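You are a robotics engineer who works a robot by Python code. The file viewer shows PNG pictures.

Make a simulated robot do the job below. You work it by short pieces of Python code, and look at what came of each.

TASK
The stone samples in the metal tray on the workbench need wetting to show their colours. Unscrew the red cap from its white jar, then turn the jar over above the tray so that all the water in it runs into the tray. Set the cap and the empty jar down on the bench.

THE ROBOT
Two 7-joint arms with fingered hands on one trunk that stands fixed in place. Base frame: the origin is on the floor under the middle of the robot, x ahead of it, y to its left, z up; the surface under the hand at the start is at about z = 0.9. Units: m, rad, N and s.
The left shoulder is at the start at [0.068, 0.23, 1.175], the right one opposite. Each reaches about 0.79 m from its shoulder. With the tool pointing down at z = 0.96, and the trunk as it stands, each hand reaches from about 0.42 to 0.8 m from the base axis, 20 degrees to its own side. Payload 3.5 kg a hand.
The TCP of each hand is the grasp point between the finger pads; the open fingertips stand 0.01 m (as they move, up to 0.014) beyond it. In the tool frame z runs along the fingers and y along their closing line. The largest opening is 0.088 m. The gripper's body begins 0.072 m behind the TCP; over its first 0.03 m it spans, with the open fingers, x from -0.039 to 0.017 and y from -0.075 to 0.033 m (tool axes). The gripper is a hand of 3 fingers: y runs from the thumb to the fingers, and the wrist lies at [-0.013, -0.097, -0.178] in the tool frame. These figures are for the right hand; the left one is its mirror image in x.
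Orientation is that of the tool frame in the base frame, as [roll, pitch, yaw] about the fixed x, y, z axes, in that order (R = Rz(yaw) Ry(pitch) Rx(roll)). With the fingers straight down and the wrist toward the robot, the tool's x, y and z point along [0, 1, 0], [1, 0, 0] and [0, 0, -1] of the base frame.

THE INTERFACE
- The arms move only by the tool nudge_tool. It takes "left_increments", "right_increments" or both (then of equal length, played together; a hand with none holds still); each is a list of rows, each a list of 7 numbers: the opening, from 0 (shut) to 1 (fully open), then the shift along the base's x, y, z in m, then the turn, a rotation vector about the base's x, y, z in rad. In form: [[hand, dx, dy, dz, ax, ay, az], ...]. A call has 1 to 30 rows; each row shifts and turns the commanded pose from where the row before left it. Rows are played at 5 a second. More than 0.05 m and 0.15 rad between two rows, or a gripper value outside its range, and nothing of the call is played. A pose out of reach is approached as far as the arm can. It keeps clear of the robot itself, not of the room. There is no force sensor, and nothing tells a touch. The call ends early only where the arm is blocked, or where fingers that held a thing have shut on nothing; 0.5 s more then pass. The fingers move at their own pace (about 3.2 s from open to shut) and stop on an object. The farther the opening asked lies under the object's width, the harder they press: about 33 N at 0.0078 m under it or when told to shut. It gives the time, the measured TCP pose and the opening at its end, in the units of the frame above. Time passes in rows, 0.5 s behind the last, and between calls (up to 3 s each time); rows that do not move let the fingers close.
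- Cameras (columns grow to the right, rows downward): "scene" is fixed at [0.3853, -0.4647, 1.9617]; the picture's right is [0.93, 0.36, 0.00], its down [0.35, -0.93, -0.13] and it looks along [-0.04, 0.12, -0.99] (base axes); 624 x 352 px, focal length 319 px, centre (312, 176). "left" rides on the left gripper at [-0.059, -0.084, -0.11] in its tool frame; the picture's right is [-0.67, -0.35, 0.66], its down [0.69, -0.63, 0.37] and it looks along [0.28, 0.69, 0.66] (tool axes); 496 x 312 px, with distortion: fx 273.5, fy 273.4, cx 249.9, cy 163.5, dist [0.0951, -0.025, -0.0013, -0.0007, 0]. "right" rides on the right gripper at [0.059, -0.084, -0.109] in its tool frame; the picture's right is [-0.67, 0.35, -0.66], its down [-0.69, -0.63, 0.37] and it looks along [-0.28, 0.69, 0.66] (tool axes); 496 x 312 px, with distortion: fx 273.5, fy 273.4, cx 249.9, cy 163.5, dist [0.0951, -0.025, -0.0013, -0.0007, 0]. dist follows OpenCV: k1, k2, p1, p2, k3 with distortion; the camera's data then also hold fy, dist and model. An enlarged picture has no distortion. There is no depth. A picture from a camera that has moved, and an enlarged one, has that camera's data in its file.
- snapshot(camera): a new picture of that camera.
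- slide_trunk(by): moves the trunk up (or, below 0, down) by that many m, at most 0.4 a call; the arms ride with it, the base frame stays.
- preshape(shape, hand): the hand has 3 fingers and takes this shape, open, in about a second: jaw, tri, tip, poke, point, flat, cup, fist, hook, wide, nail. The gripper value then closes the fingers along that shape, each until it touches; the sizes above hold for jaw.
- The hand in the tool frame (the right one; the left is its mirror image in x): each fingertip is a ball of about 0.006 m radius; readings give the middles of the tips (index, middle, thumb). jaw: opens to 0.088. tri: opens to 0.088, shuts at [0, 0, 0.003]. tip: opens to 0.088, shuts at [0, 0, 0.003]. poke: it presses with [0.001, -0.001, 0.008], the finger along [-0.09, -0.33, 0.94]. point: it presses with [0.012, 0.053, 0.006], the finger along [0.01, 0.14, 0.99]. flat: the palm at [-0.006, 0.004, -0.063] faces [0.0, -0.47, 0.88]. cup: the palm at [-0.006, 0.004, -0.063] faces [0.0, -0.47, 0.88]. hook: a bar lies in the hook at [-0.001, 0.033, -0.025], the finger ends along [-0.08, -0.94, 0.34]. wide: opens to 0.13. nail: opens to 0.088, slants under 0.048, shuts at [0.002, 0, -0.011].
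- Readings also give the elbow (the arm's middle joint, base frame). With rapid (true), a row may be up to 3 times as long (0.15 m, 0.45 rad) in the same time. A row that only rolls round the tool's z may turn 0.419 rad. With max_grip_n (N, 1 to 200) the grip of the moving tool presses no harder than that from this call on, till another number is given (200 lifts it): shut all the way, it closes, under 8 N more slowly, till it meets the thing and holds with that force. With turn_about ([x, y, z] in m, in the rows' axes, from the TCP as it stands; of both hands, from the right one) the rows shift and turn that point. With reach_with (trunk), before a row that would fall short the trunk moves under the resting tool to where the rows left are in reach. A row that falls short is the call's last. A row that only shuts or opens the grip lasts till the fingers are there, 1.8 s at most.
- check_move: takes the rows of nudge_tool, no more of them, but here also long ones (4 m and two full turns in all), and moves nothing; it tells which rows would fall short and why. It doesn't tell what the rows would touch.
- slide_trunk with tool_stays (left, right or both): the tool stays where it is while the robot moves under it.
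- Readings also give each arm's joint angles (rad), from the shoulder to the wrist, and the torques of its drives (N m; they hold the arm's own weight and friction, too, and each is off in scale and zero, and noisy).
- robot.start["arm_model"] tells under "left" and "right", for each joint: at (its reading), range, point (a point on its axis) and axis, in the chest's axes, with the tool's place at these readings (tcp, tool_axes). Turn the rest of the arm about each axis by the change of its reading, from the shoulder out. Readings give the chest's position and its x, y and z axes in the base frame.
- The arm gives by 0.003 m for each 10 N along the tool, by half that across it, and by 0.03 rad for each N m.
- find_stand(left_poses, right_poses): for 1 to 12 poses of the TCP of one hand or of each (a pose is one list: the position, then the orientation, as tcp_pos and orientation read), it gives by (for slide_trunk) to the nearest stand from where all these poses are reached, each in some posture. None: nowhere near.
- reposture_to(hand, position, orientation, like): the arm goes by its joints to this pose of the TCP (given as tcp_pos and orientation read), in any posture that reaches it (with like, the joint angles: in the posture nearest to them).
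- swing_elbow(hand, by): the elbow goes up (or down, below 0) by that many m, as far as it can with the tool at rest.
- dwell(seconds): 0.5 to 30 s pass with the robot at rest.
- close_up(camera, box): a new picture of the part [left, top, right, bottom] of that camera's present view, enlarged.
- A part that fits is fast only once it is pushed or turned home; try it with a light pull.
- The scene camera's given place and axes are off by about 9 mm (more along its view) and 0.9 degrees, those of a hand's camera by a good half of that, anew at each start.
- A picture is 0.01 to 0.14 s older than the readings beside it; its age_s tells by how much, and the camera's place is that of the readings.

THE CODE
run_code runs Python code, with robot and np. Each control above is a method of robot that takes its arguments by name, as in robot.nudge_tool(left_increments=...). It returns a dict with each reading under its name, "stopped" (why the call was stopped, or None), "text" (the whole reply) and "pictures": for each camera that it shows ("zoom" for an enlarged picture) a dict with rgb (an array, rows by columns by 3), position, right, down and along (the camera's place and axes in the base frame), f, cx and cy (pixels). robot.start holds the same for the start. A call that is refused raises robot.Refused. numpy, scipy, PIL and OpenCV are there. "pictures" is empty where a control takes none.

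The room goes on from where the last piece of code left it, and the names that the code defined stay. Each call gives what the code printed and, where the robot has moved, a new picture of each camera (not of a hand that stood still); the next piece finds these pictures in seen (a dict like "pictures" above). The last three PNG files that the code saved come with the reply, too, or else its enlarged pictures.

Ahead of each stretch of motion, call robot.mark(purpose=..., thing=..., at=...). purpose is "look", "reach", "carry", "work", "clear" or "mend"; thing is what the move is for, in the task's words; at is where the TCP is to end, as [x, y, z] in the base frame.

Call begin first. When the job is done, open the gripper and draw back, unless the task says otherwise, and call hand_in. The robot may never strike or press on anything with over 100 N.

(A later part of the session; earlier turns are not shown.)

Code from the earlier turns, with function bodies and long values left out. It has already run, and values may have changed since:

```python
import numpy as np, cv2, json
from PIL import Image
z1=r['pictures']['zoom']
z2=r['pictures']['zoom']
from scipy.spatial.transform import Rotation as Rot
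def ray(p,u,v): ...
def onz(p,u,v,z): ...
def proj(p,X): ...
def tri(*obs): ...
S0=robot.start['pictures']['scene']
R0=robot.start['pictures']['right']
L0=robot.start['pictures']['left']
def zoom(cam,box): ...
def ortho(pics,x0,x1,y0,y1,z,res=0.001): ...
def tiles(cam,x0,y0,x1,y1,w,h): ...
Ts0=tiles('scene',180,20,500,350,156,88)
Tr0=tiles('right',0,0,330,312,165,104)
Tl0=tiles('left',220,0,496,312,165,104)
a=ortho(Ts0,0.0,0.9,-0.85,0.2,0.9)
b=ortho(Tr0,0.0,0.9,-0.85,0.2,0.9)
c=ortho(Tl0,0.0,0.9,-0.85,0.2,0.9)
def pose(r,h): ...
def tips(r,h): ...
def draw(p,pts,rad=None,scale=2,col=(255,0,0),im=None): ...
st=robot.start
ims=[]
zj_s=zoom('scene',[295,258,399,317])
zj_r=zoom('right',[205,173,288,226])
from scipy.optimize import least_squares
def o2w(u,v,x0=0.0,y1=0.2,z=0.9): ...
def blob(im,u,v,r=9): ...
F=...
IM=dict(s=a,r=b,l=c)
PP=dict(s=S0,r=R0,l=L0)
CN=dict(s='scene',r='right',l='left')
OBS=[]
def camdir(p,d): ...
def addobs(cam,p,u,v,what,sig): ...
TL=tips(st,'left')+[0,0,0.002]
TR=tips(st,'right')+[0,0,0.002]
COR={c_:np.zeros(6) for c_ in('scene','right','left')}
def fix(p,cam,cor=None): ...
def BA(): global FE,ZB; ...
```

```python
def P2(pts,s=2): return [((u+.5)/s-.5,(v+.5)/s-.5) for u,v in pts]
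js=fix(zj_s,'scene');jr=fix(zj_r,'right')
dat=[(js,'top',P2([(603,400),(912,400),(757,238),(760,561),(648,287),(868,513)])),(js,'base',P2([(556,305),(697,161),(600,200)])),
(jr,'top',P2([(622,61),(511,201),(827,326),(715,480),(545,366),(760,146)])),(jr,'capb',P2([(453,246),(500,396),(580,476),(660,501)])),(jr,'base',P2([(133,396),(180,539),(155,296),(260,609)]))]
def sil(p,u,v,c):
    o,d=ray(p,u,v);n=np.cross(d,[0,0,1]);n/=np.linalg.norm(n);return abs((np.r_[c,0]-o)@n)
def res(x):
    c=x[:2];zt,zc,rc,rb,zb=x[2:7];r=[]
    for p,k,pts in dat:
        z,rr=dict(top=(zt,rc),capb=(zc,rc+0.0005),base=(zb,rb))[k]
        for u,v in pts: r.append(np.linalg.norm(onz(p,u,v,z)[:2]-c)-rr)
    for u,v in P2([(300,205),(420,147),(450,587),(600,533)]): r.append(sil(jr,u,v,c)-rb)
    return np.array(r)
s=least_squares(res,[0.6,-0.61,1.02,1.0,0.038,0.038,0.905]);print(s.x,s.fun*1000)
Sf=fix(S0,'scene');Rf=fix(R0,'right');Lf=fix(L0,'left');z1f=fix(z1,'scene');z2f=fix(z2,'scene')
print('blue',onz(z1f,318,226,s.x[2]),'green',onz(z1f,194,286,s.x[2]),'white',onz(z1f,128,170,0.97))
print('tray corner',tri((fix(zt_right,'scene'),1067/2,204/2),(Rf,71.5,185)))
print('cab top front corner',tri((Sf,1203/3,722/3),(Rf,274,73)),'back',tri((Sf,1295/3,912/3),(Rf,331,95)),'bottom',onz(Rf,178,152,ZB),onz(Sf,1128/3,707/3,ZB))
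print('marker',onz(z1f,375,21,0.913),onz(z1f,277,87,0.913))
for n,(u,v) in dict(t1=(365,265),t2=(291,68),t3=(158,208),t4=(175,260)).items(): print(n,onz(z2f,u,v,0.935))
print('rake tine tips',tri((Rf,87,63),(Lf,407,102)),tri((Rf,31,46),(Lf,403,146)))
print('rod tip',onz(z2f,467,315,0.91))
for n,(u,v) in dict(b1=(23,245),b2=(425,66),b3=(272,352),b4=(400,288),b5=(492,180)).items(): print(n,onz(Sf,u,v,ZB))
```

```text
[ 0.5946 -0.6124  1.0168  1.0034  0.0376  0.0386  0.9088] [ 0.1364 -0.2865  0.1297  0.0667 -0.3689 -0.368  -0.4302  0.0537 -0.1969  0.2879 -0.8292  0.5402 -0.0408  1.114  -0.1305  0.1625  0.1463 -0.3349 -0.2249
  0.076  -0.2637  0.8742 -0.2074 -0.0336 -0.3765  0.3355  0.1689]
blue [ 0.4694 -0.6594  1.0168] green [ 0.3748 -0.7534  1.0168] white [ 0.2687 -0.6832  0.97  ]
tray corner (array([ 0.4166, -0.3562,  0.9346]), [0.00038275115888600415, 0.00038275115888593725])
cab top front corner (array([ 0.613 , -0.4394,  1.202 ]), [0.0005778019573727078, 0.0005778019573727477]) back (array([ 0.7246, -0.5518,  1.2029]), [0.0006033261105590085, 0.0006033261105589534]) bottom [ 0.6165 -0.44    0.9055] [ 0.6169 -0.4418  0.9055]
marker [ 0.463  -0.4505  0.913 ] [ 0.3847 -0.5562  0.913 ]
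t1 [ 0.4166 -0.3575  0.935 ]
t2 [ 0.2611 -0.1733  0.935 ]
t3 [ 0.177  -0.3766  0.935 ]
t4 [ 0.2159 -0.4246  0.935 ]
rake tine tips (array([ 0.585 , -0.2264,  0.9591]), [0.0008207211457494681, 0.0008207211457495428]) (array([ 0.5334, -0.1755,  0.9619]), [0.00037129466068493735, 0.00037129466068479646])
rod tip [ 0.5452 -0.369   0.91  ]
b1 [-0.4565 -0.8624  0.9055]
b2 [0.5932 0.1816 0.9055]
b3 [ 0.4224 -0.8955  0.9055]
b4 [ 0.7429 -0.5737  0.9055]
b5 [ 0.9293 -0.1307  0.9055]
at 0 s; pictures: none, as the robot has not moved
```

```python
AM=robot.start['arm_model']
def chest(r): return np.array(r['chest position']),np.array(r['chest axes']).T
CH=chest(st)
def fk(h,q,ch=None):
    ch=CH if ch is None else ch
    m=AM[h];R=np.eye(3);t=np.zeros(3);pts=[];axs=[]
    for i in range(7):
        a_=np.array(m['axis'][i]);a_/=np.linalg.norm(a_);p=np.array(m['point'][i])
        pts.append(R@p+t);axs.append(R@a_)
        Ri=Rot.from_rotvec(a_*(q[i]-m['at'][i])).as_matrix()
        t=t+R@(p-Ri@p);R=R@Ri
    p=R@np.array(m['tcp'])+t;Rt=R@np.array(m['tool_axes']).T
    return ch[0]+ch[1]@p,ch[1]@Rt,ch[0]+np.array(pts)@ch[1].T,np.array(axs)@ch[1].T
for h in('left','right'):
    o=fk(h,st[h+'_joint angles']);print(o[0],o[2]);print('j7 axis tool',o[1].T@o[3][6],'j6 pt tool',o[1].T@(o[2][5]-o[0]),'j7 pt',o[1].T@(o[2][6]-o[0]))
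def Rdown(head): # tool y (fingers) heading in deg
    t=np.radians(head);y=np.array([np.cos(t),np.sin(t),0]);z=np.array([0,0,-1.]);return np.stack([np.cross(y,z),y,z],1)
def Rside(h,head,tilt=0): # tool z heading, tilt down about closing line; camera on top
    t=np.radians(head);k=np.radians(tilt)
    z=np.array([np.cos(t)*np.cos(k),np.sin(t)*np.cos(k),-np.sin(k)]);y=np.array([np.sin(t),-np.cos(t),0])*(1 if h=='right' else -1)
    return np.stack([np.cross(y,z),y,z],1)
def rows(p0,R0_,way):
    out=[]
    for g,p,R in way:
        out.append([float(g)]+[float(v) for v in np.array(p)-p0]+[float(v) for v in Rot.from_matrix(R@R0_.T).as_rotvec()]);p0=np.array(p,float);R0_=R
    return out
JAR=np.array([0.5946,-0.6124]);pR,RR=pose(st,'right');pL,RL=pose(st,'left')
W=np.array([0.43,-0.17])
for h0 in(-45,-90,-135):
    way=[(1,np.r_[JAR,1.07],Rdown(-45)),(1,np.r_[JAR,1.01],Rdown(-45)),(1,np.r_[JAR,1.08],Rdown(-45)),(1,np.r_[W,1.08],Rdown(h0)),(1,np.r_[W,1.01],Rdown(h0))]
    way+=[(1,np.r_[W,1.01],Rdown(h0+20*i)) for i in range(1,21)]
    wl=[(1,[0.38,0.05,1.05],Rside('left',-70,10))]*len(way)
    r=robot.check_move(right_increments=rows(pR,RR,way),left_increments=rows(pL,RL,wl));print(h0,r['text'])
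print(r.keys())
```

```text
[ 0.3948 -0.0697  1.2526] [[ 0.0501  0.1716  1.1437]
 [ 0.0664  0.2284  1.1762]
 [ 0.1262  0.2366  1.2434]
 [ 0.268   0.2272  1.4019]
 [ 0.2904  0.1371  1.4255]
 [ 0.2975 -0.0572  1.4302]
 [ 0.3306 -0.0571  1.3863]]
j7 axis tool [ 0.     -0.6018 -0.7986] j6 pt tool [ 0.0126 -0.0969 -0.1779] j7 pt [ 0.0127 -0.0638 -0.1339]
[ 0.3227 -0.4557  1.2835] [[ 0.0502 -0.1744  1.1437]
 [ 0.0679 -0.2315  1.1748]
 [ 0.1362 -0.2148  1.2317]
 [ 0.2921 -0.202   1.3758]
 [ 0.2846 -0.2883  1.4172]
 [ 0.2257 -0.4682  1.4613]
 [ 0.2588 -0.4682  1.4174]]
j7 axis tool [0.     0.6018 0.7986] j6 pt tool [-0.0127 -0.0968 -0.1778] j7 pt [-0.0126 -0.0637 -0.1339]
-45 left hand would fall short: row 1, 2, 3, 4, 5, 6, 7, 8, 9, 10, 11, 12, 13, 14, 15, 16, 17, 18, 19, 20, 21, 22, 23, 24, 25 (row 1: joint 4 at its end (1 is at the shoulder); short by 0.099 m and 0.611 rad; the last pose is in reach with the trunk moved by 0.05 m; with reach_with the robot looks for a place from which the rows are in reach)
right hand would fall short: row 4, 5, 6, 7, 8, 9, 10, 11, 12, 13, 14, 15, 16, 17, 18, 19, 20, 21, 22, 23, 24, 25 (row 4: the arm would meet the robot's body; short by 0.13 m and 0.0 rad; another posture of the arm reaches the last pose; with reach_with the robot looks for a place from which the rows are in reach)
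left fingertips at the last pose, as now bent (base frame): [[0.426, 0.065, 1.056], [0.426, 0.067, 1.042], [0.332, 0.033, 1.051]]
right fingertips at the last pose, as now bent (base frame): [[0.478, -0.169, 1.01], [0.478, -0.183, 1.009], [0.379, -0.165, 1.011]]
-90 left hand would fall short: row 1, 2, 3, 4, 5, 6, 7, 8, 9, 10, 11, 12, 13, 14, 15, 16, 17, 18, 19, 20, 21, 22, 23, 24, 25 (row 1: joint 4 at its end (1 is at the shoulder); short by 0.099 m and 0.611 rad; the last pose is in reach with the trunk moved by 0.05 m; with reach_with the robot looks for a place from which the rows are in reach)
right hand would fall short: row 4, 5, 6, 7, 8, 9, 10, 11, 12, 13, 14, 15, 16, 17, 18, 19, 20, 21, 22, 23, 24, 25 (row 4: the arm would meet the robot's body; short by 0.139 m and 0.227 rad; another posture of the arm reaches the last pose; with reach_with the robot looks for a place from which the rows are in reach)
left fingertips at the last pose, as now bent (base frame): [[0.426, 0.065, 1.056], [0.426, 0.067, 1.042], [0.332, 0.033, 1.051]]
right fingertips at the last pose, as now bent (base frame): [[0.464, -0.204, 1.01], [0.454, -0.213, 1.009], [0.397, -0.131, 1.011]]
-135 left hand would fall short: row 1, 2, 3, 4, 5, 6, 7, 8, 9, 10, 11, 12, 13, 14, 15, 16, 17, 18, 19, 20, 21, 22, 23, 24, 25 (row 1: joint 4 at its end (1 is at the shoulder); short by 0.099 m and 0.611 rad; the last pose is in reach with the trunk moved by 0.05 m; with reach_with the robot looks for a place from which the rows are in reach)
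right hand would fall short: row 4, 5, 6, 7, 8, 9, 10, 11, 12, 13, 14, 15, 16, 17, 18, 19, 20, 21, 22, 23, 24, 25 (row 4: the arm would meet the robot's body; short by 0.149 m and 0.506 rad; another posture of the arm reaches the last pose; with reach_with the robot looks for a place from which the rows are in reach)
left fingertips at the last pose, as now bent (base frame): [[0.426, 0.065, 1.056], [0.426, 0.067, 1.042], [0.332, 0.033, 1.051]]
right fingertips at the last pose, as now bent (base frame): [[0.43, -0.219, 1.01], [0.416, -0.218, 1.009], [0.434, -0.12, 1.011]]
dict_keys(['stopped', 'text', 'left hand would fall short', 'right hand would fall short', 'left fingertips at the last pose, as now bent (base frame)', 'right fingertips at the last pose, as now bent (base frame)', 'pictures'])
at 0 s; pictures: scene
```

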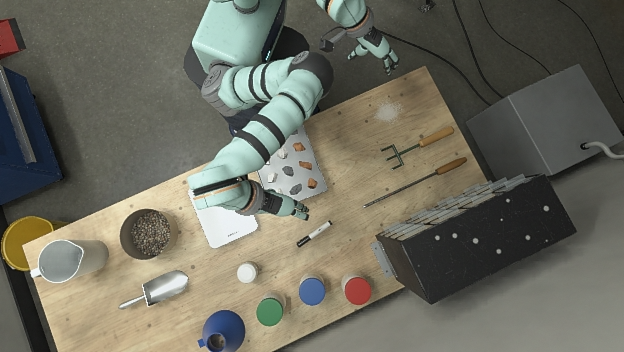

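```python
def rod(a,t):
    K=np.array([[0,-a[2],a[1]],[a[2],0,-a[0]],[-a[1],a[0],0]]);return np.eye(3)+np.sin(t)*K+(1-np.cos(t))*K@K
MD={}
for h in AM:
    m=AM[h];ax=np.array(m['axis']);ax/=np.linalg.norm(ax,axis=1)[:,None]
    TA=Rot.from_matrix(np.array(m['tool_axes']).T).as_matrix()
    MD[h]=dict(ax=ax,pt=np.array(m['point']),at=np.array(m['at']),rg=np.array(m['range']),tcp=np.array(m['tcp'])+TA@np.array([0,0.0047,0.003]),TA=TA)
def fk(h,q,ch=None):
    ch=CH if ch is None else ch
    m=MD[h];R=ch[1].copy();t=ch[0].copy();pts=np.zeros((7,3));axs=np.zeros((7,3))
    for i in range(7):
        p=m['pt'][i];pts[i]=R@p+t;axs[i]=R@m['ax'][i]
        Ri=rod(m['ax'][i],q[i]-m['at'][i]);t=t+R@(p-Ri@p);R=R@Ri
    return R@m['tcp']+t,R@m['TA'],pts,axs
def logR(R):
    c=np.clip((np.trace(R)-1)/2,-1,1);t=np.arccos(c)
    if t>3.1: return Rot.from_matrix(R).as_rotvec()
    v=np.array([R[2,1]-R[1,2],R[0,2]-R[2,0],R[1,0]-R[0,1]])/2
    return v if t<1e-6 else v*t/np.sin(t)
def ik(h,p,R,q0,ch=None,it=60,clip=True):
    q=np.array(q0,float);rg=MD[h]['rg']
    for _ in range(it):
        pp,RR_,pts,axs=fk(h,q,ch);e=np.r_[p-pp,0.3*logR(R@RR_.T)]
        if np.linalg.norm(e)<1e-4: break
        J=np.vstack([np.cross(axs,pp-pts).T,0.3*axs.T])
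        dq=J.T@np.linalg.solve(J@J.T+1e-4*np.eye(6),e)
        if clip:
            blk=((q<=rg[:,0]+0.021)&(dq<0))|((q>=rg[:,1]-0.021)&(dq>0))
            if blk.any():
                J[:,blk]=0;dq=J.T@np.linalg.solve(J@J.T+1e-4*np.eye(6),e)
        q=q+dq*min(1,0.4/max(np.abs(dq).max(),1e-9))
        if clip:q=np.clip(q,rg[:,0]+0.02,rg[:,1]-0.02)
    return q,np.linalg.norm(e)
def swivel(h,pts):
    s,e,w=pts[1],pts[3],pts[5];n=(w-s)/np.linalg.norm(w-s);d=np.array([0,0,-1.]);d-=n*(d@n);d/=np.linalg.norm(d)
    o=np.cross(d,n)*(1 if h=='right' else -1);v=e-s
    return np.degrees(np.arctan2(v@o,v@d)) # 0 = elbow down, 90 = out, 180 = up
def sols(h,p,R,ch=None,n=80,seed=0):
    rs=np.random.RandomState(seed);rg=MD[h]['rg'];out=[]
    for _ in range(n):
        q,e=ik(h,p,R,rs.uniform(rg[:,0],rg[:,1]),ch)
        if e<2e-4: out.append((swivel(h,fk(h,q,ch)[2]),q))
    return sorted(out,key=lambda t:t[0])
def chz(dz): return (CH[0]+[0,0,dz],CH[1])
for h in('left','right'): print(h,swivel(h,fk(h,st[h+'_joint angles'])[2]))
W=np.array([0.45,-0.21])
for dz in(0,0.12):
  print('dz',dz)
  last={}
  for sw,q in sols('right',np.r_[W,1.012],Rdown(30),chz(dz),n=60):
    key=np.sign(q[5])
    if key in last and abs(sw-last[key])<15: continue
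    last[key]=sw
    lim=[]
    for sg in(-1,1):
        qq=q.copy();a_=30
        while abs(a_)<400:
            q2,e=ik('right',np.r_[W,1.012],Rdown(a_+sg*10),qq,chz(dz),it=25)
            if e>3e-4 or np.abs(q2-qq).max()>0.7:break
            qq=q2;a_+=sg*10
        lim.append((a_,round(swivel('right',fk('right',qq,chz(dz))[2])),qq.round(1)))
    print(round(sw),q.round(2),lim)
```

```text
left 125.93330774101388
right -109.25086061083304
dz 0
-120 [ 2.55 -0.24  2.55  2.25  1.49  1.57  0.69] [(20, -115, array([ 2.6, -0.3,  2.5,  2.3,  1.6,  1.5,  0.9])), (220, -114, array([ 2.4, -0.4,  2.5,  1.5,  0. ,  1.9, -1.7]))]
-111 [ 2.46 -0.34  2.42  2.26 -0.61 -1.74 -1.4 ] [(20, -111, array([ 2.5, -0.4,  2.5,  2.3, -0.6, -1.6, -1.3])), (190, -95, array([ 2.1, -0.4,  2.1,  1.4, -1.1, -2.6, -3. ]))]
22 [ 0.73  0.49  0.11  2.23  2.1  -2.83  1.41] [(-80, 157, array([ 2.6,  0.7, -2.5,  2. ,  2.4, -1.4,  3. ])), (120, 53, array([ 1. ,  0.9, -0.4,  1.6,  2.8, -2.5, -0.2]))]
23 [0.73 0.5  0.1  2.24 2.74 2.81 2.05] [(-10, 53, array([ 0.9,  0.8, -0.3,  2.3,  2.6,  2.8,  3. ])), (40, 21, array([0.7, 0.5, 0.1, 2.2, 2.8, 2.8, 1.9]))]
40 [ 0.72  0.76 -0.04  2.23  1.87 -2.31  1.17] [(-80, 157, array([ 2.6,  0.7, -2.5,  2. ,  2.4, -1.4,  3. ])), (120, 53, array([ 1. ,  0.9, -0.4,  1.6,  2.8, -2.5, -0.2]))]
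57 [ 0.75  1.01 -0.2   2.24 -2.62  1.94  2.96] [(30, 57, array([ 0.8,  1. , -0.2,  2.2, -2.6,  1.9,  3. ])), (400, 109, array([ 1.9,  1.6, -1.8,  2.2, -1.8,  0.8, -3. ]))]
57 [ 0.75  1.02 -0.2   2.24  1.78 -1.92  1.08] [(-80, 157, array([ 2.6,  0.7, -2.5,  2. ,  2.4, -1.4,  3. ])), (120, 56, array([ 1. ,  0.9, -0.4,  1.6,  2.8, -2.4, -0.2]))]
80 [ 0.94  1.35 -0.54  2.25 -2.27  1.46 -2.98] [(-330, 45, array([ 0.7,  0.8, -0.1,  2.2, -2.8,  2.2,  2.7])), (30, 80, array([ 0.9,  1.4, -0.5,  2.2, -2.3,  1.5, -3. ]))]
114 [ 2.12  1.55 -2.    2.27 -1.98  0.78 -2.6 ] [(-310, 99, array([ 1.4,  1.6, -1.2,  2.2, -1.7,  1. ,  2.9])), (40, 114, array([ 2.1,  1.6, -2. ,  2.2, -1.7,  0.7, -2.9]))]
118 [-0.9   2.3   1.05  2.13  1.71 -0.72  0.83] [(-30, 116, array([-1.1,  2.5,  1.4,  2.1,  1.8, -1.7,  2.4])), (80, 117, array([-1.1,  2.4,  1.2,  1.8,  2.8, -1. , -0.8]))]
130 [ 2.55  1.39 -2.54  2.25 -1.9   0.48 -2.42] [(-310, 129, array([ 2.5,  1.4, -2.5,  2.1, -1.1,  0.4,  2.8])), (40, 129, array([ 2.5,  1.4, -2.5,  2.2, -1.5,  0.4, -2.9]))]
141 [-0.42  2.54  0.44  2.15  1.85 -0.33  0.67] [(-30, 116, array([-1.1,  2.5,  1.4,  2.1,  1.8, -1.7,  2.4])), (80, 118, array([-1.1,  2.4,  1.2,  1.8,  2.8, -1. , -0.8]))]
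dz 0.12
-31 [ 0.63 -0.38  0.58  2.21  1.99  2.66  1.12] [(-80, -20, array([ 0.6, -0.4,  0.1,  1.9,  0.8,  2.7,  2.9])), (80, 10, array([0.6, 0.3, 0.2, 1.9, 2.8, 2.8, 0.9]))]
-31 [ 0.63 -0.38  0.58  2.21  1.07 -2.66  0.2 ] [(-80, -20, array([ 0.6, -0.4,  0.1,  1.9, -0. , -2.7,  2.1])), (30, -31, array([ 0.6, -0.4,  0.6,  2.2,  1.1, -2.7,  0.2]))]
10 [0.42 0.2  0.13 2.2  2.77 2.34 2.03] [(-80, -18, array([ 0.6, -0.3,  0. ,  1.9,  0.7,  2.8,  2.8])), (80, 10, array([0.6, 0.3, 0.2, 1.9, 2.8, 2.8, 0.9]))]
12 [ 0.41  0.24  0.11  2.19  1.37 -2.31  0.64] [(-80, -20, array([ 0.6, -0.4,  0.1,  1.9, -0. , -2.7,  2.1])), (310, 76, array([ 1. ,  0.9, -1. ,  2.1,  2. , -2.8, -2.9]))]
30 [ 0.41  0.51 -0.05  2.19  1.38 -2.04  0.72] [(-80, -17, array([ 0.6, -0.3,  0. ,  1.9,  0.1, -2.8,  2.2])), (310, 76, array([ 1. ,  0.9, -1. ,  2.1,  2. , -2.8, -2.9]))]
53 [ 0.46  0.86 -0.27  2.2  -2.79  1.68  2.93] [(30, 53, array([ 0.5,  0.9, -0.3,  2.2, -2.8,  1.7,  2.9])), (400, 127, array([ 1.9,  1.4, -2.2,  2.2, -2.4,  0.4, -2.2]))]
68 [ 0.56  1.07 -0.46  2.2   1.34 -1.44  0.86] [(-40, 69, array([ 0.9,  0.9, -0.9,  2.2,  1.7, -2.7,  3. ])), (310, 76, array([ 1. ,  0.9, -1. ,  2.1,  2. , -2.8, -2.9]))]
76 [ 0.63  1.18 -0.58  2.21 -2.57  1.32 -2.98] [(10, 83, array([ 0.8,  1.2, -0.8,  2.3, -2.8,  1.5, -2.5])), (40, 92, array([ 0.9,  1.4, -0.9,  2.2, -2.3,  1. , -3. ]))]
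91 [ 0.88  1.34 -0.92  2.22  1.25 -1.08  0.98] [(-40, 84, array([ 1.1,  1. , -1.1,  2.2,  1.6, -2.4,  2.9])), (310, 76, array([ 1. ,  0.9, -1. ,  2.1,  2. , -2.8, -2.9]))]
122 [ 1.82  1.39 -2.07  2.23 -2.57  0.61 -2.09] [(-330, 50, array([ 0.4,  0.8, -0.2,  2.2, -2.8,  1.7,  2.9])), (50, 136, array([ 2.1,  1.3, -2.4,  2.1, -2.1,  0.1, -2.5]))]
130 [-1.13  2.49  0.88  2.08  0.92 -0.45  1.37] [(20, 131, array([-1.1,  2.5,  0.9,  2.1,  0.9, -0.6,  1.7])), (40, 137, array([-1. ,  2.5,  0.7,  2. ,  1. , -0.2,  1.1]))]
at 0 s; pictures: none, as the robot has not moved
```

```python
def iks(h,p,R,sw,q0,ch=None,it=40):
    q=np.array(q0,float)
    for _ in range(it):
        pp,RR_,pts,axs=fk(h,q,ch);s0=swivel(h,pts)
        e=np.r_[p-pp,0.3*logR(R@RR_.T),0.1*np.radians((sw-s0+180)%360-180)]
        if np.linalg.norm(e)<1e-4: break
        js=np.zeros(7)
        for i in range(4):
            q2=q.copy();q2[i]+=1e-4;js[i]=0.1*np.radians((swivel(h,fk(h,q2,ch)[2])-s0+180)%360-180)/1e-4
        J=np.vstack([np.cross(axs,pp-pts).T,0.3*axs.T,js])
        dq=J.T@np.linalg.solve(J@J.T+1e-5*np.eye(7),e);q=q+dq*min(1,0.4/max(np.abs(dq).max(),1e-9))
    return q,np.linalg.norm(e)
def wrap(q): return (q+np.pi)%(2*np.pi)-np.pi
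W=np.array([0.46,-0.22])
for dz,sw in((0,90),(0.1,70)):
  for seed in([0.75,1.01,-0.2,2.24,-2.62,1.94,2.96],[0.75,1.02,-0.2,2.24,1.78,-1.92,1.08]):
    print('dz',dz,'sw',sw)
    q0,e=iks('right',np.r_[W,1.012],Rdown(30),sw,seed,chz(dz))
    q=q0
    for a_ in range(30,-91,-10): q,e=iks('right',np.r_[W,1.012],Rdown(a_),sw,q,chz(dz))
    for a_ in range(-90,421,10):
        q,e=iks('right',np.r_[W,1.012],Rdown(a_),sw,q if a_!=30 else q0,chz(dz))
        if a_%30==0: print(a_,q.round(2),round(e,4))
    q=q0
    for t in np.linspace(0,1,10): q,e=iks('right',np.r_[W+(JAR-W)*t,1.012],Rdown(30-50*t),sw,q,chz(dz))
    for a_ in(0,-20,-36,-60):
        q,e=iks('right',np.r_[JAR,1.012],Rdown(a_),sw,q,chz(dz));print(' jar',a_,q.round(2),round(e,4))
```

```text
dz 0 sw 90
-90 [ 1.57  0.94 -1.19  1.87 -3.43  3.31  4.19] 0.0554
-60 [ 1.51  1.04 -1.13  2.1  -3.39  3.01  4.  ] 0.0001
-30 [ 1.41  1.21 -1.05  2.27 -2.9   2.26  4.13] 0.0
0 [ 1.26  1.38 -0.91  2.31 -2.57  1.68  3.89] 0.0
30 [ 1.12  1.48 -0.8   2.21 -2.13  1.25  3.37] 0.0
60 [ 1.14  1.47 -0.84  2.02 -1.64  1.17  2.57] 0.0
90 [ 1.28  1.37 -0.98  1.79 -1.4   1.43  1.8 ] 0.0
120 [ 1.41  1.22 -1.1   1.57 -1.46  1.85  1.13] 0.0
150 [ 1.51  1.06 -1.17  1.42 -1.75  2.31  0.45] 0.0
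180 [ 1.56  0.94 -1.2   1.37 -2.35  2.88 -0.41] 0.0
210 [ 1.59  0.88 -1.21  1.45 -2.7   3.02 -0.98] 0.0518
240 [ 1.6   0.88 -1.21  1.64 -2.78  2.9  -1.25] 0.0642
270 [ 1.59  0.94 -1.2   1.88 -3.63  3.47 -2.3 ] 0.0492
300 [ 1.51  1.04 -1.13  2.1  -3.66  3.28 -2.55] 0.0
330 [ 1.42  1.21 -1.05  2.27 -4.41  4.02 -3.66] 0.0
360 [ 1.26  1.38 -0.91  2.31 -4.69  4.6  -4.51] 0.0001
390 [ 1.12  1.48 -0.8   2.21 -4.58  5.03 -5.37] 0.0001
420 [ 1.14  1.47 -0.84  2.02 -4.14  5.11 -6.21] 0.0001
 jar 0 [ 1.29  1.36 -1.04  0.66 -1.61  1.23  2.33] 0.0001
 jar -20 [ 1.22  1.42 -0.97  0.91 -1.95  1.17  2.97] 0.0
 jar -36 [ 1.23  1.41 -0.97  0.99 -2.22  1.26  3.36] 0.0
 jar -60 [ 1.32  1.33 -1.05  0.95 -2.53  1.52  3.74] 0.0
dz 0 sw 90
-90 [ 1.57  0.94 -1.19  1.88  3.19 -3.34  4.53] 0.0535
-60 [ 1.51  1.04 -1.13  2.1   2.63 -3.01  3.73] 0.0
-30 [ 1.42  1.21 -1.05  2.27  1.87 -2.26  2.62] 0.0
0 [ 1.26  1.38 -0.91  2.31  1.59 -1.68  1.77] 0.0001
30 [ 1.12  1.48 -0.8   2.21  1.7  -1.25  0.92] 0.0
60 [ 1.14  1.47 -0.84  2.02  2.14 -1.17  0.07] 0.0001
90 [ 1.28  1.37 -0.98  1.79  2.56 -1.43 -0.52] 0.0
120 [ 1.41  1.22 -1.1   1.57  2.85 -1.85 -0.84] 0.0
150 [ 1.51  1.06 -1.17  1.42  3.09 -2.31 -0.99] 0.0
180 [ 1.56  0.94 -1.2   1.37  3.42 -2.88 -0.92] 0.0
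210 [ 1.6   0.88 -1.23  1.46  3.12 -2.8  -1.45] 0.0432
240 [ 1.61  0.88 -1.23  1.64  2.9  -2.82 -1.86] 0.0623
270 [ 1.58  0.94 -1.2   1.88  2.68 -2.83 -2.27] 0.0499
300 [ 1.51  1.04 -1.13  2.1   2.62 -3.   -2.55] 0.0
330 [ 1.42  1.21 -1.05  2.27  1.87 -2.26 -3.66] 0.0
360 [ 1.26  1.38 -0.91  2.31  1.59 -1.68 -4.51] 0.0001
390 [ 1.12  1.48 -0.8   2.21  1.7  -1.25 -5.37] 0.0001
420 [ 1.14  1.47 -0.84  2.02  2.14 -1.17 -6.21] 0.0001
 jar 0 [ 1.29  1.36 -1.04  0.66  2.21 -1.23 -0.13] 0.0001
 jar -20 [ 1.22  1.42 -0.97  0.91  1.83 -1.17  0.47] 0.0001
 jar -36 [ 1.23  1.41 -0.97  0.99  1.62 -1.26  0.92] 0.0
 jar -60 [ 1.32  1.33 -1.05  0.95  1.5  -1.52  1.48] 0.0
dz 0.1 sw 70
-90 [ 1.16  0.75 -0.93  1.85 -3.43  2.87  4.53] 0.0972
-60 [ 1.05  0.84 -0.9   2.07 -4.38  3.5   3.32] 0.0397
-30 [ 0.89  0.95 -0.77  2.23 -3.5   2.45  3.81] 0.0
0 [ 0.71  1.06 -0.59  2.27 -3.04  1.84  3.64] 0.0
30 [ 0.6   1.12 -0.44  2.18 -2.55  1.44  3.16] 0.0
60 [ 0.64  1.12 -0.43  1.99 -2.09  1.38  2.45] 0.0
90 [ 0.8   1.07 -0.53  1.76 -1.87  1.62  1.74] 0.0
120 [ 0.97  0.98 -0.66  1.54 -1.93  2.02  1.06] 0.0
150 [ 1.11  0.86 -0.77  1.39 -2.27  2.5   0.32] 0.0
180 [ 1.19  0.76 -0.85  1.34 -2.8   2.93 -0.49] 0.027
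210 [ 1.26  0.74 -0.97  1.43 -2.73  2.77 -0.69] 0.068
240 [ 1.22  0.7  -0.93  1.61 -3.66  3.35 -1.78] 0.1083
270 [ 1.16  0.75 -0.93  1.85 -3.83  3.28 -2.16] 0.1043
300 [ 1.04  0.83 -0.88  2.07 -3.98  3.08 -2.56] 0.0534
330 [ 0.89  0.95 -0.77  2.23 -3.5   2.45 -2.47] 0.0
360 [ 0.71  1.06 -0.59  2.27 -3.04  1.84 -2.64] 0.0
390 [ 0.6   1.12 -0.44  2.18 -2.55  1.44 -3.13] 0.0001
420 [ 0.64  1.12 -0.43  1.99 -2.09  1.38 -3.83] 0.0
 jar 0 [ 0.97  1.17 -0.49  0.62 -1.95  1.18  2.29] 0.0001
 jar -20 [ 0.85  1.19 -0.41  0.88 -2.31  1.16  2.93] 0.0
 jar -36 [ 0.85  1.17 -0.42  0.96 -2.58  1.26  3.32] 0.0
 jar -60 [ 0.96  1.12 -0.52  0.92 -2.89  1.49  3.71] 0.0
dz 0.1 sw 70
-90 [ 1.15  0.75 -0.93  1.85  2.67 -3.3   4.35] 0.1029
-60 [ 1.05  0.85 -0.9   2.07  2.67 -3.5   4.08] 0.0399
-30 [ 0.89  0.95 -0.77  2.23  1.54 -2.45  2.56] 0.0
0 [ 0.71  1.06 -0.59  2.27  1.27 -1.84  1.66] 0.0001
30 [ 0.6   1.12 -0.44  2.18  1.42 -1.44  0.84] 0.0
60 [ 0.64  1.12 -0.43  1.99  1.83 -1.38  0.09] 0.0001
90 [ 0.8   1.07 -0.53  1.76  2.24 -1.62 -0.44] 0.0
120 [ 0.97  0.98 -0.66  1.54  2.55 -2.02 -0.74] 0.0
150 [ 1.11  0.86 -0.77  1.39  2.83 -2.5  -0.85] 0.0
180 [ 1.19  0.76 -0.84  1.34  3.29 -3.12 -0.68] 0.033
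210 [ 1.23  0.71 -0.9   1.42  3.11 -3.22 -1.1 ] 0.0911
240 [ 1.22  0.7  -0.93  1.61  2.89 -3.25 -1.52] 0.1151
270 [ 1.15  0.75 -0.93  1.85  2.68 -3.3  -1.93] 0.1027
300 [ 1.06  0.85 -0.9   2.07  2.69 -3.5  -2.19] 0.0394
330 [ 0.89  0.95 -0.77  2.23  1.54 -2.45 -3.72] 0.0
360 [ 0.71  1.06 -0.59  2.27  1.27 -1.84 -4.62] 0.0001
390 [ 0.6   1.12 -0.44  2.18  1.42 -1.44 -5.44] 0.0001
420 [ 0.64  1.12 -0.43  1.99  1.83 -1.38 -6.19] 0.0001
 jar 0 [ 0.97  1.17 -0.49  0.62  1.84 -1.18 -0.21] 0.0
 jar -20 [ 0.85  1.19 -0.41  0.88  1.47 -1.16  0.42] 0.0001
 jar -36 [ 0.85  1.17 -0.42  0.96  1.26 -1.26  0.87] 0.0
 jar -60 [ 0.96  1.12 -0.52  0.92  1.11 -1.49  1.43] 0.0
at 0 s; pictures: none, as the robot has not moved
```

```python
W=np.array([0.475,-0.275])
def marg(h,q): rg=MD[h]['rg'];return np.minimum(q-rg[:,0],rg[:,1]-q).min()
for dz,sw in((0,105),(0,120),(0,135),(-0.05,110)):
  for seed in([0.75,1.01,-0.2,2.24,-2.62,1.94,2.96],[0.75,1.02,-0.2,2.24,1.78,-1.92,1.08]):
    q0=seed
    for s_ in np.linspace(60,sw,8): q0,e=iks('right',np.r_[W,1.012],Rdown(30),s_,q0,chz(dz))
    T={}
    for rng in(range(30,-181,-10),range(30,431,10)):
        q=q0
        for a_ in rng:
            q,e=iks('right',np.r_[W,1.012],Rdown(a_),sw,q,chz(dz));T[a_]=(q,e)
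    print('dz',dz,'sw',sw,'j6',np.sign(seed[5]),''.join(('|' if a_%90==0 else '')+('#' if T[a_][1]<3e-4 and marg('right',T[a_][0])>0.03 else '.') for a_ in sorted(T)))
    if sw==120:
        for a_ in sorted(T):
            if a_%40==0: print('   ',a_,T[a_][0].round(2))
q_s=np.array(st['right_joint angles'])
for seed in([1.29,1.36,-1.04,0.66,-1.61,1.23,2.33],[1.29,1.36,-1.04,0.66,2.21,-1.23,-0.13]):
    tgt=np.array([0.56,-0.59,1.12])
    q,e=iks('right',tgt,Rdown(-10),100,seed);print(q,e)
    for t in np.linspace(0,1,11):
        o=fk('right',q_s+(q-q_s)*t);d=(tgt-pR)/np.linalg.norm(tgt-pR);v=o[0]-pR
        print(round(t,1),o[0],'elbow',o[2][3],'dev',round(np.linalg.norm(v-d*np.clip(v@d,0,np.linalg.norm(tgt-pR))),3),'wall',round((1.317-(o[0][0]-o[0][1]))/1.414,3))
```

```text
dz 0 sw 105 j6 1.0 |.........|.........|....#####|#########|##.....##|#########|###.....
dz 0 sw 105 j6 -1.0 |.........|....#####|#########|#........|........#|##.......|........
dz 0 sw 120 j6 1.0 |.........|.........|....#####|#########|#########|#########|###.....
    -160 [ 1.94  0.98 -1.87  1.35 -1.9   2.46  5.61]
    -120 [ 2.    1.01 -1.86  1.62 -2.17  2.38  5.21]
    -80 [ 2.07  1.13 -1.9   1.95 -2.32  2.09  4.95]
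    -40 [ 2.17  1.33 -2.03  2.19 -2.39  1.61  4.67]
    0 [ 2.36  1.53 -2.3   2.23 -2.24  0.95  4.2 ]
    40 [ 2.37  1.58 -2.39  2.04 -1.32  0.59  2.87]
    80 [ 2.1   1.48 -2.14  1.73 -0.8   1.06  1.58]
    120 [ 1.94  1.27 -1.96  1.43 -0.99  1.69  0.78]
    160 [ 1.91  1.07 -1.89  1.27 -1.44  2.21  0.  ]
    200 [ 1.94  0.98 -1.87  1.35 -1.9   2.46 -0.67]
    240 [ 2.    1.01 -1.86  1.62 -2.17  2.38 -1.07]
    280 [ 2.07  1.13 -1.9   1.95 -2.32  2.09 -1.33]
    320 [ 2.17  1.33 -2.03  2.19 -2.39  1.61 -1.61]
    360 [ 2.36  1.53 -2.3   2.23 -2.24  0.95 -2.09]
    400 [ 2.37  1.58 -2.39  2.04 -1.32  0.59 -3.41]
dz 0 sw 120 j6 -1.0 |.........|...######|########.|.........|......###|#........|........
    -160 [ 1.94  0.98 -1.87  1.35  3.15 -2.46  4.38]
    -120 [ 2.    1.01 -1.86  1.62  2.76 -2.38  3.86]
    -80 [ 2.07  1.13 -1.9   1.95  2.24 -2.09  3.23]
    -40 [ 2.17  1.33 -2.03  2.19  1.71 -1.61  2.49]
    0 [ 2.36  1.53 -2.3   2.23  1.41 -0.95  1.56]
    40 [ 2.37  1.58 -2.39  2.04  2.13 -0.59  0.03]
    80 [ 2.1   1.48 -2.14  1.73  2.91 -1.06 -0.99]
    120 [ 1.94  1.27 -1.96  1.43  3.17 -1.69 -1.34]
    160 [ 1.91  1.07 -1.89  1.27  3.27 -2.21 -1.58]
    200 [ 1.94  0.98 -1.87  1.35  3.15 -2.46 -1.9 ]
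    240 [ 2.    1.01 -1.86  1.62  2.76 -2.38 -2.42]
    280 [ 2.07  1.13 -1.9   1.95  2.24 -2.09 -3.05]
    320 [ 2.17  1.33 -2.03  2.19  1.71 -1.61 -3.79]
    360 [ 2.36  1.53 -2.3   2.23  1.41 -0.95 -4.72]
    400 [ 2.37  1.58 -2.39  2.04  2.13 -0.59 -6.26]
dz 0 sw 135 j6 1.0 |.........|.........|.........|#########|#########|#######..|........
dz 0 sw 135 j6 -1.0 |.........|..#####..|.........|.........|......###|.........|........
dz -0.05 sw 110 j6 1.0 |.........|.........|....#####|#########|#......##|#########|###.....
dz -0.05 sw 110 j6 -1.0 |.........|...######|########.|.........|.........|.........|........
[ 1.8027  1.6182 -1.6006  1.0408 -1.6137  1.2456  2.7598] 1.3151899491916687e-05
0.0 [ 0.3274 -0.4557  1.2805] elbow [ 0.2921 -0.202   1.3758] dev 0.001 wall 0.378
0.1 [ 0.2121 -0.4955  1.3109] elbow [ 0.2958 -0.2393  1.3737] dev 0.126 wall 0.431
0.2 [ 0.1005 -0.4781  1.3601] elbow [ 0.2965 -0.2742  1.3683] dev 0.242 wall 0.522
0.3 [ 0.0269 -0.4047  1.422 ] elbow [ 0.2948 -0.307   1.3601] dev 0.336 wall 0.626
0.4 [ 0.0212 -0.2966  1.4817] elbow [ 0.291  -0.338   1.3494] dev 0.399 wall 0.707
0.5 [ 0.095  -0.1908  1.5188] elbow [ 0.2846 -0.3678  1.3364] dev 0.425 wall 0.729
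0.6 [ 0.2337 -0.1286  1.5143] elbow [ 0.2752 -0.3968  1.3214] dev 0.412 wall 0.675
0.7 [ 0.3979 -0.1413  1.4588] elbow [ 0.2617 -0.4251  1.3049] dev 0.368 wall 0.55
0.8 [ 0.5346 -0.2377  1.3584] elbow [ 0.2431 -0.4523  1.2876] dev 0.309 wall 0.385
0.9 [ 0.5967 -0.4     1.2351] elbow [ 0.2184 -0.4775  1.2705] dev 0.194 wall 0.227
1.0 [ 0.56 -0.59  1.12] elbow [ 0.1873 -0.4995  1.2549] dev 0.0 wall 0.118
[ 1.8028  1.6184 -1.6015  1.0408  2.2179 -1.245   0.3075] 1.3096905203927465e-05
0.0 [ 0.3274 -0.4557  1.2805] elbow [ 0.2921 -0.202   1.3758] dev 0.001 wall 0.378
0.1 [ 0.2292 -0.5484  1.3327] elbow [ 0.2958 -0.2393  1.3737] dev 0.145 wall 0.381
0.2 [ 0.1144 -0.5884  1.4301] elbow [ 0.2965 -0.2742  1.3683] dev 0.293 wall 0.434
0.3 [ 0.0267 -0.5494  1.5629] elbow [ 0.2948 -0.307   1.3601] dev 0.423 wall 0.524
0.4 [ 0.0194 -0.4401  1.6963] elbow [ 0.291  -0.338   1.3495] dev 0.518 wall 0.606
0.5 [ 0.12   -0.3084  1.7818] elbow [ 0.2846 -0.3678  1.3364] dev 0.562 wall 0.628
0.6 [ 0.3056 -0.2186  1.7784] elbow [ 0.2752 -0.3968  1.3214] dev 0.551 wall 0.561
0.7 [ 0.5074 -0.2167  1.6741] elbow [ 0.2617 -0.4251  1.3049] dev 0.494 wall 0.419
0.8 [ 0.6442 -0.3058  1.4942] elbow [ 0.2431 -0.4523  1.2876] dev 0.406 wall 0.26
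0.9 [ 0.6629 -0.4484  1.2909] elbow [ 0.2184 -0.4775  1.2705] dev 0.234 wall 0.146
1.0 [ 0.56 -0.59  1.12] elbow [ 0.1872 -0.4995  1.2549] dev 0.0 wall 0.118
at 0 s; pictures: none, as the robot has not moved
```

```python
tgt=np.array([0.58,-0.60,1.12])
def slerp(A,B,t): return Rot.from_rotvec(logR(B@A.T)*t).as_matrix()@A
q=q_s.copy()
for t in np.linspace(0,1,11):
    q,e=ik('right',pR+(tgt-pR)*t,slerp(RR,Rdown(0),t),q);print(round(t,1),q.round(2),round(swivel('right',fk('right',q)[2])))
for sw in range(-100,121,20):
    q,e=iks('right',tgt,Rdown(0),sw,q);print(sw,q.round(2),round(e,4),fk('right',q)[2][3])
def jpath(h,qa,qb,n=13):
    O=[fk(h,qa+(qb-qa)*t) for t in np.linspace(0,1,n)]
    P=np.array([o[0] for o in O]);L=np.linalg.norm(P[-1]-P[0]);d=(P[-1]-P[0])/L;v=P-P[0]
    dev=np.linalg.norm(v-np.outer(np.clip(v@d,0,L),d),axis=1)
    ang=sum(np.linalg.norm(logR(O[i+1][1]@O[i][1].T)) for i in range(n-1))
    return O,P,dev,np.linalg.norm(np.diff(P,axis=0),axis=1).sum(),ang
from scipy.optimize import minimize
pre=np.r_[JAR,1.07]
def cost(q,swmin):
    O,P,dev,L,ang=jpath('right',q_s,q,9);o=O[-1]
    wall=((1.317-(P[:,0]-P[:,1]))/1.414).min()
    return L+1.1*np.linalg.norm(o[0]-pre)+0.1*(ang+1.1*np.linalg.norm(logR(Rdown(0)@o[1].T)))+50*max(0,dev.max()-0.15)**2+0.002*max(0,swmin-swivel('right',o[2]))**2+200*max(0,0.12-wall)**2+200*max(0,1.12-P[:,2].min())**2
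rg=MD['right']['rg']
for swmin in(30,60):
  for seed in([1.2,0.8,0,1,-2.5,2,2.5],[1.2,0.8,0,1.2,2.5,2,1.5],[1.2,0.8,0,1,2,-1.5,0.5]):
    s=minimize(cost,seed,args=(swmin,),bounds=[(a_+0.1,b_-0.1) for a_,b_ in rg],method='L-BFGS-B',options=dict(maxiter=60))
    O,P,dev,L,ang=jpath('right',q_s,s.x)
    print(swmin,round(s.fun,3),s.x.round(2),'end',P[-1],'z',O[-1][1][:,2],'y',O[-1][1][:,1],'dev',dev.max().round(3),'L',L.round(3),'ang',round(ang,2),'sw',round(swivel('right',O[-1][2])))
```

```text
0.0 [2.42 0.34 1.38 1.83 0.4  2.53 0.45] -109
0.1 [2.33 0.36 1.4  1.79 0.5  2.55 0.46] -104
0.2 [2.23 0.39 1.42 1.74 0.59 2.58 0.48] -99
0.3 [2.13 0.42 1.42 1.68 0.68 2.61 0.52] -93
0.4 [2.03 0.45 1.41 1.6  0.79 2.64 0.56] -87
0.5 [1.91 0.49 1.38 1.51 0.92 2.68 0.62] -80
0.6 [1.78 0.54 1.32 1.4  1.08 2.72 0.71] -70
0.7 [1.63 0.61 1.2  1.28 1.33 2.75 0.86] -57
0.8 [1.51 0.7  1.08 1.13 1.71 2.6  1.15] -45
0.9 [1.53 0.74 1.12 0.95 1.9  2.32 1.37] -46
1.0 [1.58 0.81 1.18 0.7  2.01 2.04 1.56] -51
-100 [1.89 0.8  1.84 0.7  1.37 1.73 1.51] 0.0 [ 0.3282 -0.3736  1.2475]
-80 [1.76 0.78 1.57 0.7  1.62 1.88 1.5 ] 0.0001 [ 0.333  -0.3778  1.2215]
-60 [1.63 0.8  1.3  0.7  1.88 2.   1.53] 0.0001 [ 0.3311 -0.3887  1.1971]
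-40 [1.52 0.84 1.03 0.7  2.18 2.08 1.6 ] 0.0 [ 0.3231 -0.4047  1.1777]
-20 [1.42 0.92 0.75 0.69 2.51 2.09 1.72] 0.0 [ 0.31   -0.4233  1.1653]
0 [1.34 1.01 0.47 0.69 2.88 2.05 1.86] 0.0 [ 0.2939 -0.4423  1.1612]
20 [1.29 1.12 0.17 0.68 3.26 1.95 2.01] 0.0 [ 0.2765 -0.4595  1.1655]
40 [ 1.29  1.23 -0.16  0.68  3.65  1.82  2.15] 0.0 [ 0.2597 -0.473   1.1774]
60 [ 1.35  1.34 -0.54  0.69  4.05  1.66  2.26] 0.0 [ 0.2453 -0.4817  1.1957]
80 [ 1.51  1.43 -1.01  0.7   4.44  1.5   2.32] 0.0 [ 0.2345 -0.4844  1.2194]
100 [ 1.76  1.46 -1.57  0.7   4.83  1.35  2.34] 0.0 [ 0.2294 -0.4799  1.2464]
120 [ 2.01  1.43 -2.13  0.7   5.24  1.22  2.29] 0.0 [ 0.2315 -0.4686  1.2716]
30 1.069 [2.74 1.35 2.3  1.46 0.48 2.75 2.61] end [ 0.3911 -0.5585  1.2875] z [0.3121 0.4496 0.8369] y [ 0.7796  0.3823 -0.4961] dev 0.03 L 0.141 ang 2.91 sw 180
30 0.719 [0.88 1.03 0.33 1.57 2.24 2.76 1.86] end [ 0.476  -0.5782  1.1199] z [-0.212  -0.3115 -0.9263] y [ 0.8979 -0.4363 -0.0588] dev 0.126 L 0.381 ang 1.25 sw 29
30 0.719 [0.88 1.03 0.33 1.57 2.24 2.76 1.86] end [ 0.476  -0.5782  1.1199] z [-0.212  -0.3114 -0.9264] y [ 0.8978 -0.4365 -0.0587] dev 0.126 L 0.381 ang 1.25 sw 29
60 1.128 [2.13 0.39 0.29 2.41 0.56 2.73 0.8 ] end [ 0.1928 -0.3991  1.4081] z [ 0.4593 -0.6594 -0.5952] y [ 0.277  -0.5303  0.8013] dev 0.037 L 0.212 ang 1.43 sw 173
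60 0.916 [ 0.76  1.26 -0.03  1.7   2.14  2.76  2.34] end [ 0.4528 -0.5972  1.1198] z [-0.3213 -0.5168 -0.7936] y [ 0.6745 -0.7131  0.1912] dev 0.149 L 0.457 ang 1.71 sw 58
60 0.916 [ 0.76  1.26 -0.03  1.7   2.14  2.76  2.34] end [ 0.4527 -0.5972  1.1198] z [-0.3214 -0.5151 -0.7946] y [ 0.675  -0.7132  0.1893] dev 0.149 L 0.457 ang 1.71 sw 58
at 0 s; pictures: none, as the robot has not moved
```

```python
def trace(h,q,p0,R0_,way,ch=None,verbose=True):
    out=[]
    for g,p,R in way:
        p=np.array(p,float);n=int(max(np.linalg.norm(p-p0)/0.02,np.linalg.norm(logR(R@R0_.T))/0.08))+1;em=0
        for t in np.arange(1,n+1)/n:
            q,e=ik(h,p0+(p-p0)*t,slerp(R0_,R,t),q,ch);em=max(em,e)
        p0,R0_=p,R;o=fk(h,q,ch);out.append(q)
        if verbose: print(q.round(2),'sw',round(swivel(h,o[2])),'err',round(em,3),'elb',o[2][3].round(2),'wr',o[2][5].round(2))
    return out
def side(h,c,z,head,tilt,deep=0.012):
    R=Rside(h,head,tilt);return np.r_[c,z]+R[:,2]*deep,R
def pourpose(h,lip,head,tilt,ang,axoff=28,gh=0.052,H=0.108,r=0.036):
    # jar turned by ang (deg) about the horizontal hand axis toward the thumb; lip = lowest rim point
    sg=1 if h=='right' else -1
    t=np.radians(head-sg*axoff);ax=np.array([np.cos(t),np.sin(t),0]);d=sg*np.array([-ax[1],ax[0],0])
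    Q=rod(np.cross([0,0,1.],d),np.radians(ang));R=Rside(h,head,tilt)
    return np.array(lip)+Q@(-d*r+np.array([0,0,gh-H])+R[:,2]*0.012),Q@R
W=np.array([0.41,-0.11])
way=[(1,*side('right',JAR+[-0.08,0.06],1.0,-15,15)),(1,*side('right',JAR,0.96,-15,15)),(1,*side('right',JAR+[-0.08,0.09],1.04,0,15)),(1,*side('right',[0.45,-0.32],1.04,60,15)),(1,*side('right',W,1.02,95,15)),(1,*side('right',W,0.96,95,15)),(1,*side('right',W,1.02,95,15))]
way+=[(1,*pourpose('right',[0.31,-0.33,z_],120,15,a_)) for a_,z_ in((0,1.07),(45,1.04),(90,1.0),(130,1.0),(165,1.0))]
_=trace('right',q_s,pR,RR,way)
print(robot.check_move(right_increments=rows(pR,RR,way))['text'])
ql=np.array(st['left_joint angles'])
wl=[(1,np.r_[W,1.06],Rdown(-40))]+[(1,np.r_[W,1.012],Rdown(a_)) for a_ in range(-60,331,30)]
_=trace('left',ql,pL,RL,wl)
print(robot.check_move(left_increments=rows(pL,RL,wl))['text'])
```

```text
[ 1.31 -0.31  1.68  1.98  2.84  0.75  2.98] sw -68 err 0.048 elb [ 0.31 -0.12  1.01] wr [ 0.38 -0.39  1.03]
[ 1.37 -0.02  1.79  1.47  2.84  0.51  2.98] sw -75 err 0.06 elb [ 0.34 -0.19  1.03] wr [ 0.47 -0.45  1.  ]
[ 1.42 -0.2   1.76  2.1   2.84  1.18  2.98] sw -72 err 0.056 elb [ 0.33 -0.14  1.04] wr [ 0.35 -0.42  1.07]
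[ 0.85 -0.21  1.27  2.33  2.81  2.59  2.54] sw -40 err 0.0 elb [ 0.25 -0.17  0.92] wr [ 0.28 -0.41  1.07]
[ 0.59 -0.38  0.66  2.33  2.84  2.74  2.51] sw -31 err 0.023 elb [ 0.18 -0.13  0.89] wr [ 0.33 -0.3   1.07]
[ 0.53 -0.38  0.73  2.2   2.84  2.75  2.32] sw -32 err 0.045 elb [ 0.17 -0.13  0.88] wr [ 0.34 -0.31  1.02]
[ 0.59 -0.38  0.66  2.33  2.84  2.74  2.51] sw -31 err 0.04 elb [ 0.18 -0.13  0.89] wr [ 0.33 -0.3   1.07]
[ 0.62 -0.05  0.9   1.87  2.84  2.84  2.02] sw -22 err 0.2 elb [ 0.21 -0.23  0.88] wr [ 0.39 -0.42  1.01]
[ 0.83 -0.08  1.08  1.82  2.84  2.84  1.37] sw -34 err 0.197 elb [ 0.26 -0.21  0.92] wr [ 0.41 -0.43  1.03]
[ 0.93 -0.23  1.18  1.95  2.84  2.84  0.72] sw -44 err 0.22 elb [ 0.27 -0.16  0.93] wr [ 0.39 -0.4   1.04]
[ 0.95 -0.38  1.11  2.25  2.84  2.84  0.21] sw -46 err 0.281 elb [ 0.25 -0.12  0.94] wr [ 0.35 -0.35  1.08]
[ 0.68 -0.38  0.9   2.4   2.84  2.84 -0.52] sw -36 err 0.341 elb [ 0.2  -0.13  0.9 ] wr [ 0.3  -0.33  1.07]
right hand would fall short: row 1, 2, 3, 5, 6, 7, 8, 9, 10, 11, 12 (row 1: joint 5, 7 at its end (1 is at the shoulder); short by 0.025 m and 0.14 rad; another posture of the arm reaches the last pose; with reach_with the robot looks for a place from which the rows are in reach)
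right fingertips at the last pose, as now bent (base frame): [[0.252, -0.295, 1.073], [0.254, -0.297, 1.087], [0.339, -0.341, 1.055]]
[ 1.9   0.57 -1.26  1.92  1.67 -1.48  1.59] sw 99 err 0.0 elb [0.36 0.25 1.24] wr [ 0.34 -0.04  1.24]
[ 1.68  0.57 -1.21  1.9   1.59 -1.3   1.08] sw 90 err 0.0 elb [0.37 0.27 1.18] wr [ 0.37 -0.02  1.19]
[ 1.86  0.5  -1.35  1.94  1.55 -1.56  1.88] sw 101 err 0.0 elb [0.37 0.23 1.22] wr [ 0.33 -0.05  1.19]
[ 2.08  0.36 -1.51  1.82  1.81 -1.79  2.51] sw 114 err 0.0 elb [0.35 0.18 1.27] wr [ 0.31 -0.1   1.19]
[ 2.26  0.2  -1.65  1.59  2.2  -1.9   2.93] sw 128 err 0.0 elb [0.32 0.12 1.3 ] wr [ 0.32 -0.15  1.19]
[ 2.56 -0.04 -2.05  1.27  2.79 -1.75  2.98] sw 161 err 0.0 elb [0.25 0.04 1.33] wr [ 0.35 -0.19  1.19]
[ 2.56  0.06 -2.22  1.41  2.84 -1.46  2.98] sw 166 err 0.11 elb [0.26 0.07 1.34] wr [ 0.39 -0.13  1.18]
[ 2.53  0.25 -2.34  1.65  2.84 -1.09  2.98] sw 166 err 0.221 elb [0.28 0.12 1.36] wr [ 0.42 -0.04  1.17]
[ 2.57  0.36 -2.55  2.04  2.84 -0.42  2.98] sw 171 err 0.321 elb [0.28 0.16 1.38] wr [0.38 0.07 1.12]
[ 2.25  0.6  -2.46  2.41  2.84  0.35  2.98] sw 153 err 0.371 elb [0.34 0.25 1.32] wr [0.29 0.14 1.06]
[ 1.67  0.62 -1.97  2.49  2.84  1.19  2.98] sw 111 err 0.376 elb [0.37 0.29 1.16] wr [0.21 0.09 1.02]
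[ 1.19 -0.19 -0.18  1.42  2.84  2.84  0.98] sw 10 err 0.358 elb [0.31 0.12 1.01] wr [ 0.47 -0.03  1.19]
[ 1.04 -0.29 -0.16  1.69  2.53  2.79  1.38] sw 2 err 0.0 elb [0.27 0.1  0.97] wr [ 0.42 -0.01  1.19]
[ 0.93 -0.38 -0.25  1.86  2.18  2.73  1.76] sw -1 err 0.0 elb [0.24 0.08 0.96] wr [ 0.37 -0.02  1.19]
[ 0.93 -0.37 -0.43  1.9   1.8   2.81  2.15] sw 6 err 0.0 elb [0.24 0.08 0.95] wr [ 0.33 -0.05  1.19]
left hand would fall short: row 6, 7, 8, 9, 10, 11 (row 6: the arm would meet the robot's body; short by 0.0 m and 0.419 rad; another posture of the arm reaches the last pose; with reach_with the robot looks for a place from which the rows are in reach)
left fingertips at the last pose, as now bent (base frame): [[0.449, -0.138, 1.012], [0.457, -0.126, 1.011], [0.366, -0.084, 1.013]]
at 0 s; pictures: scene
```

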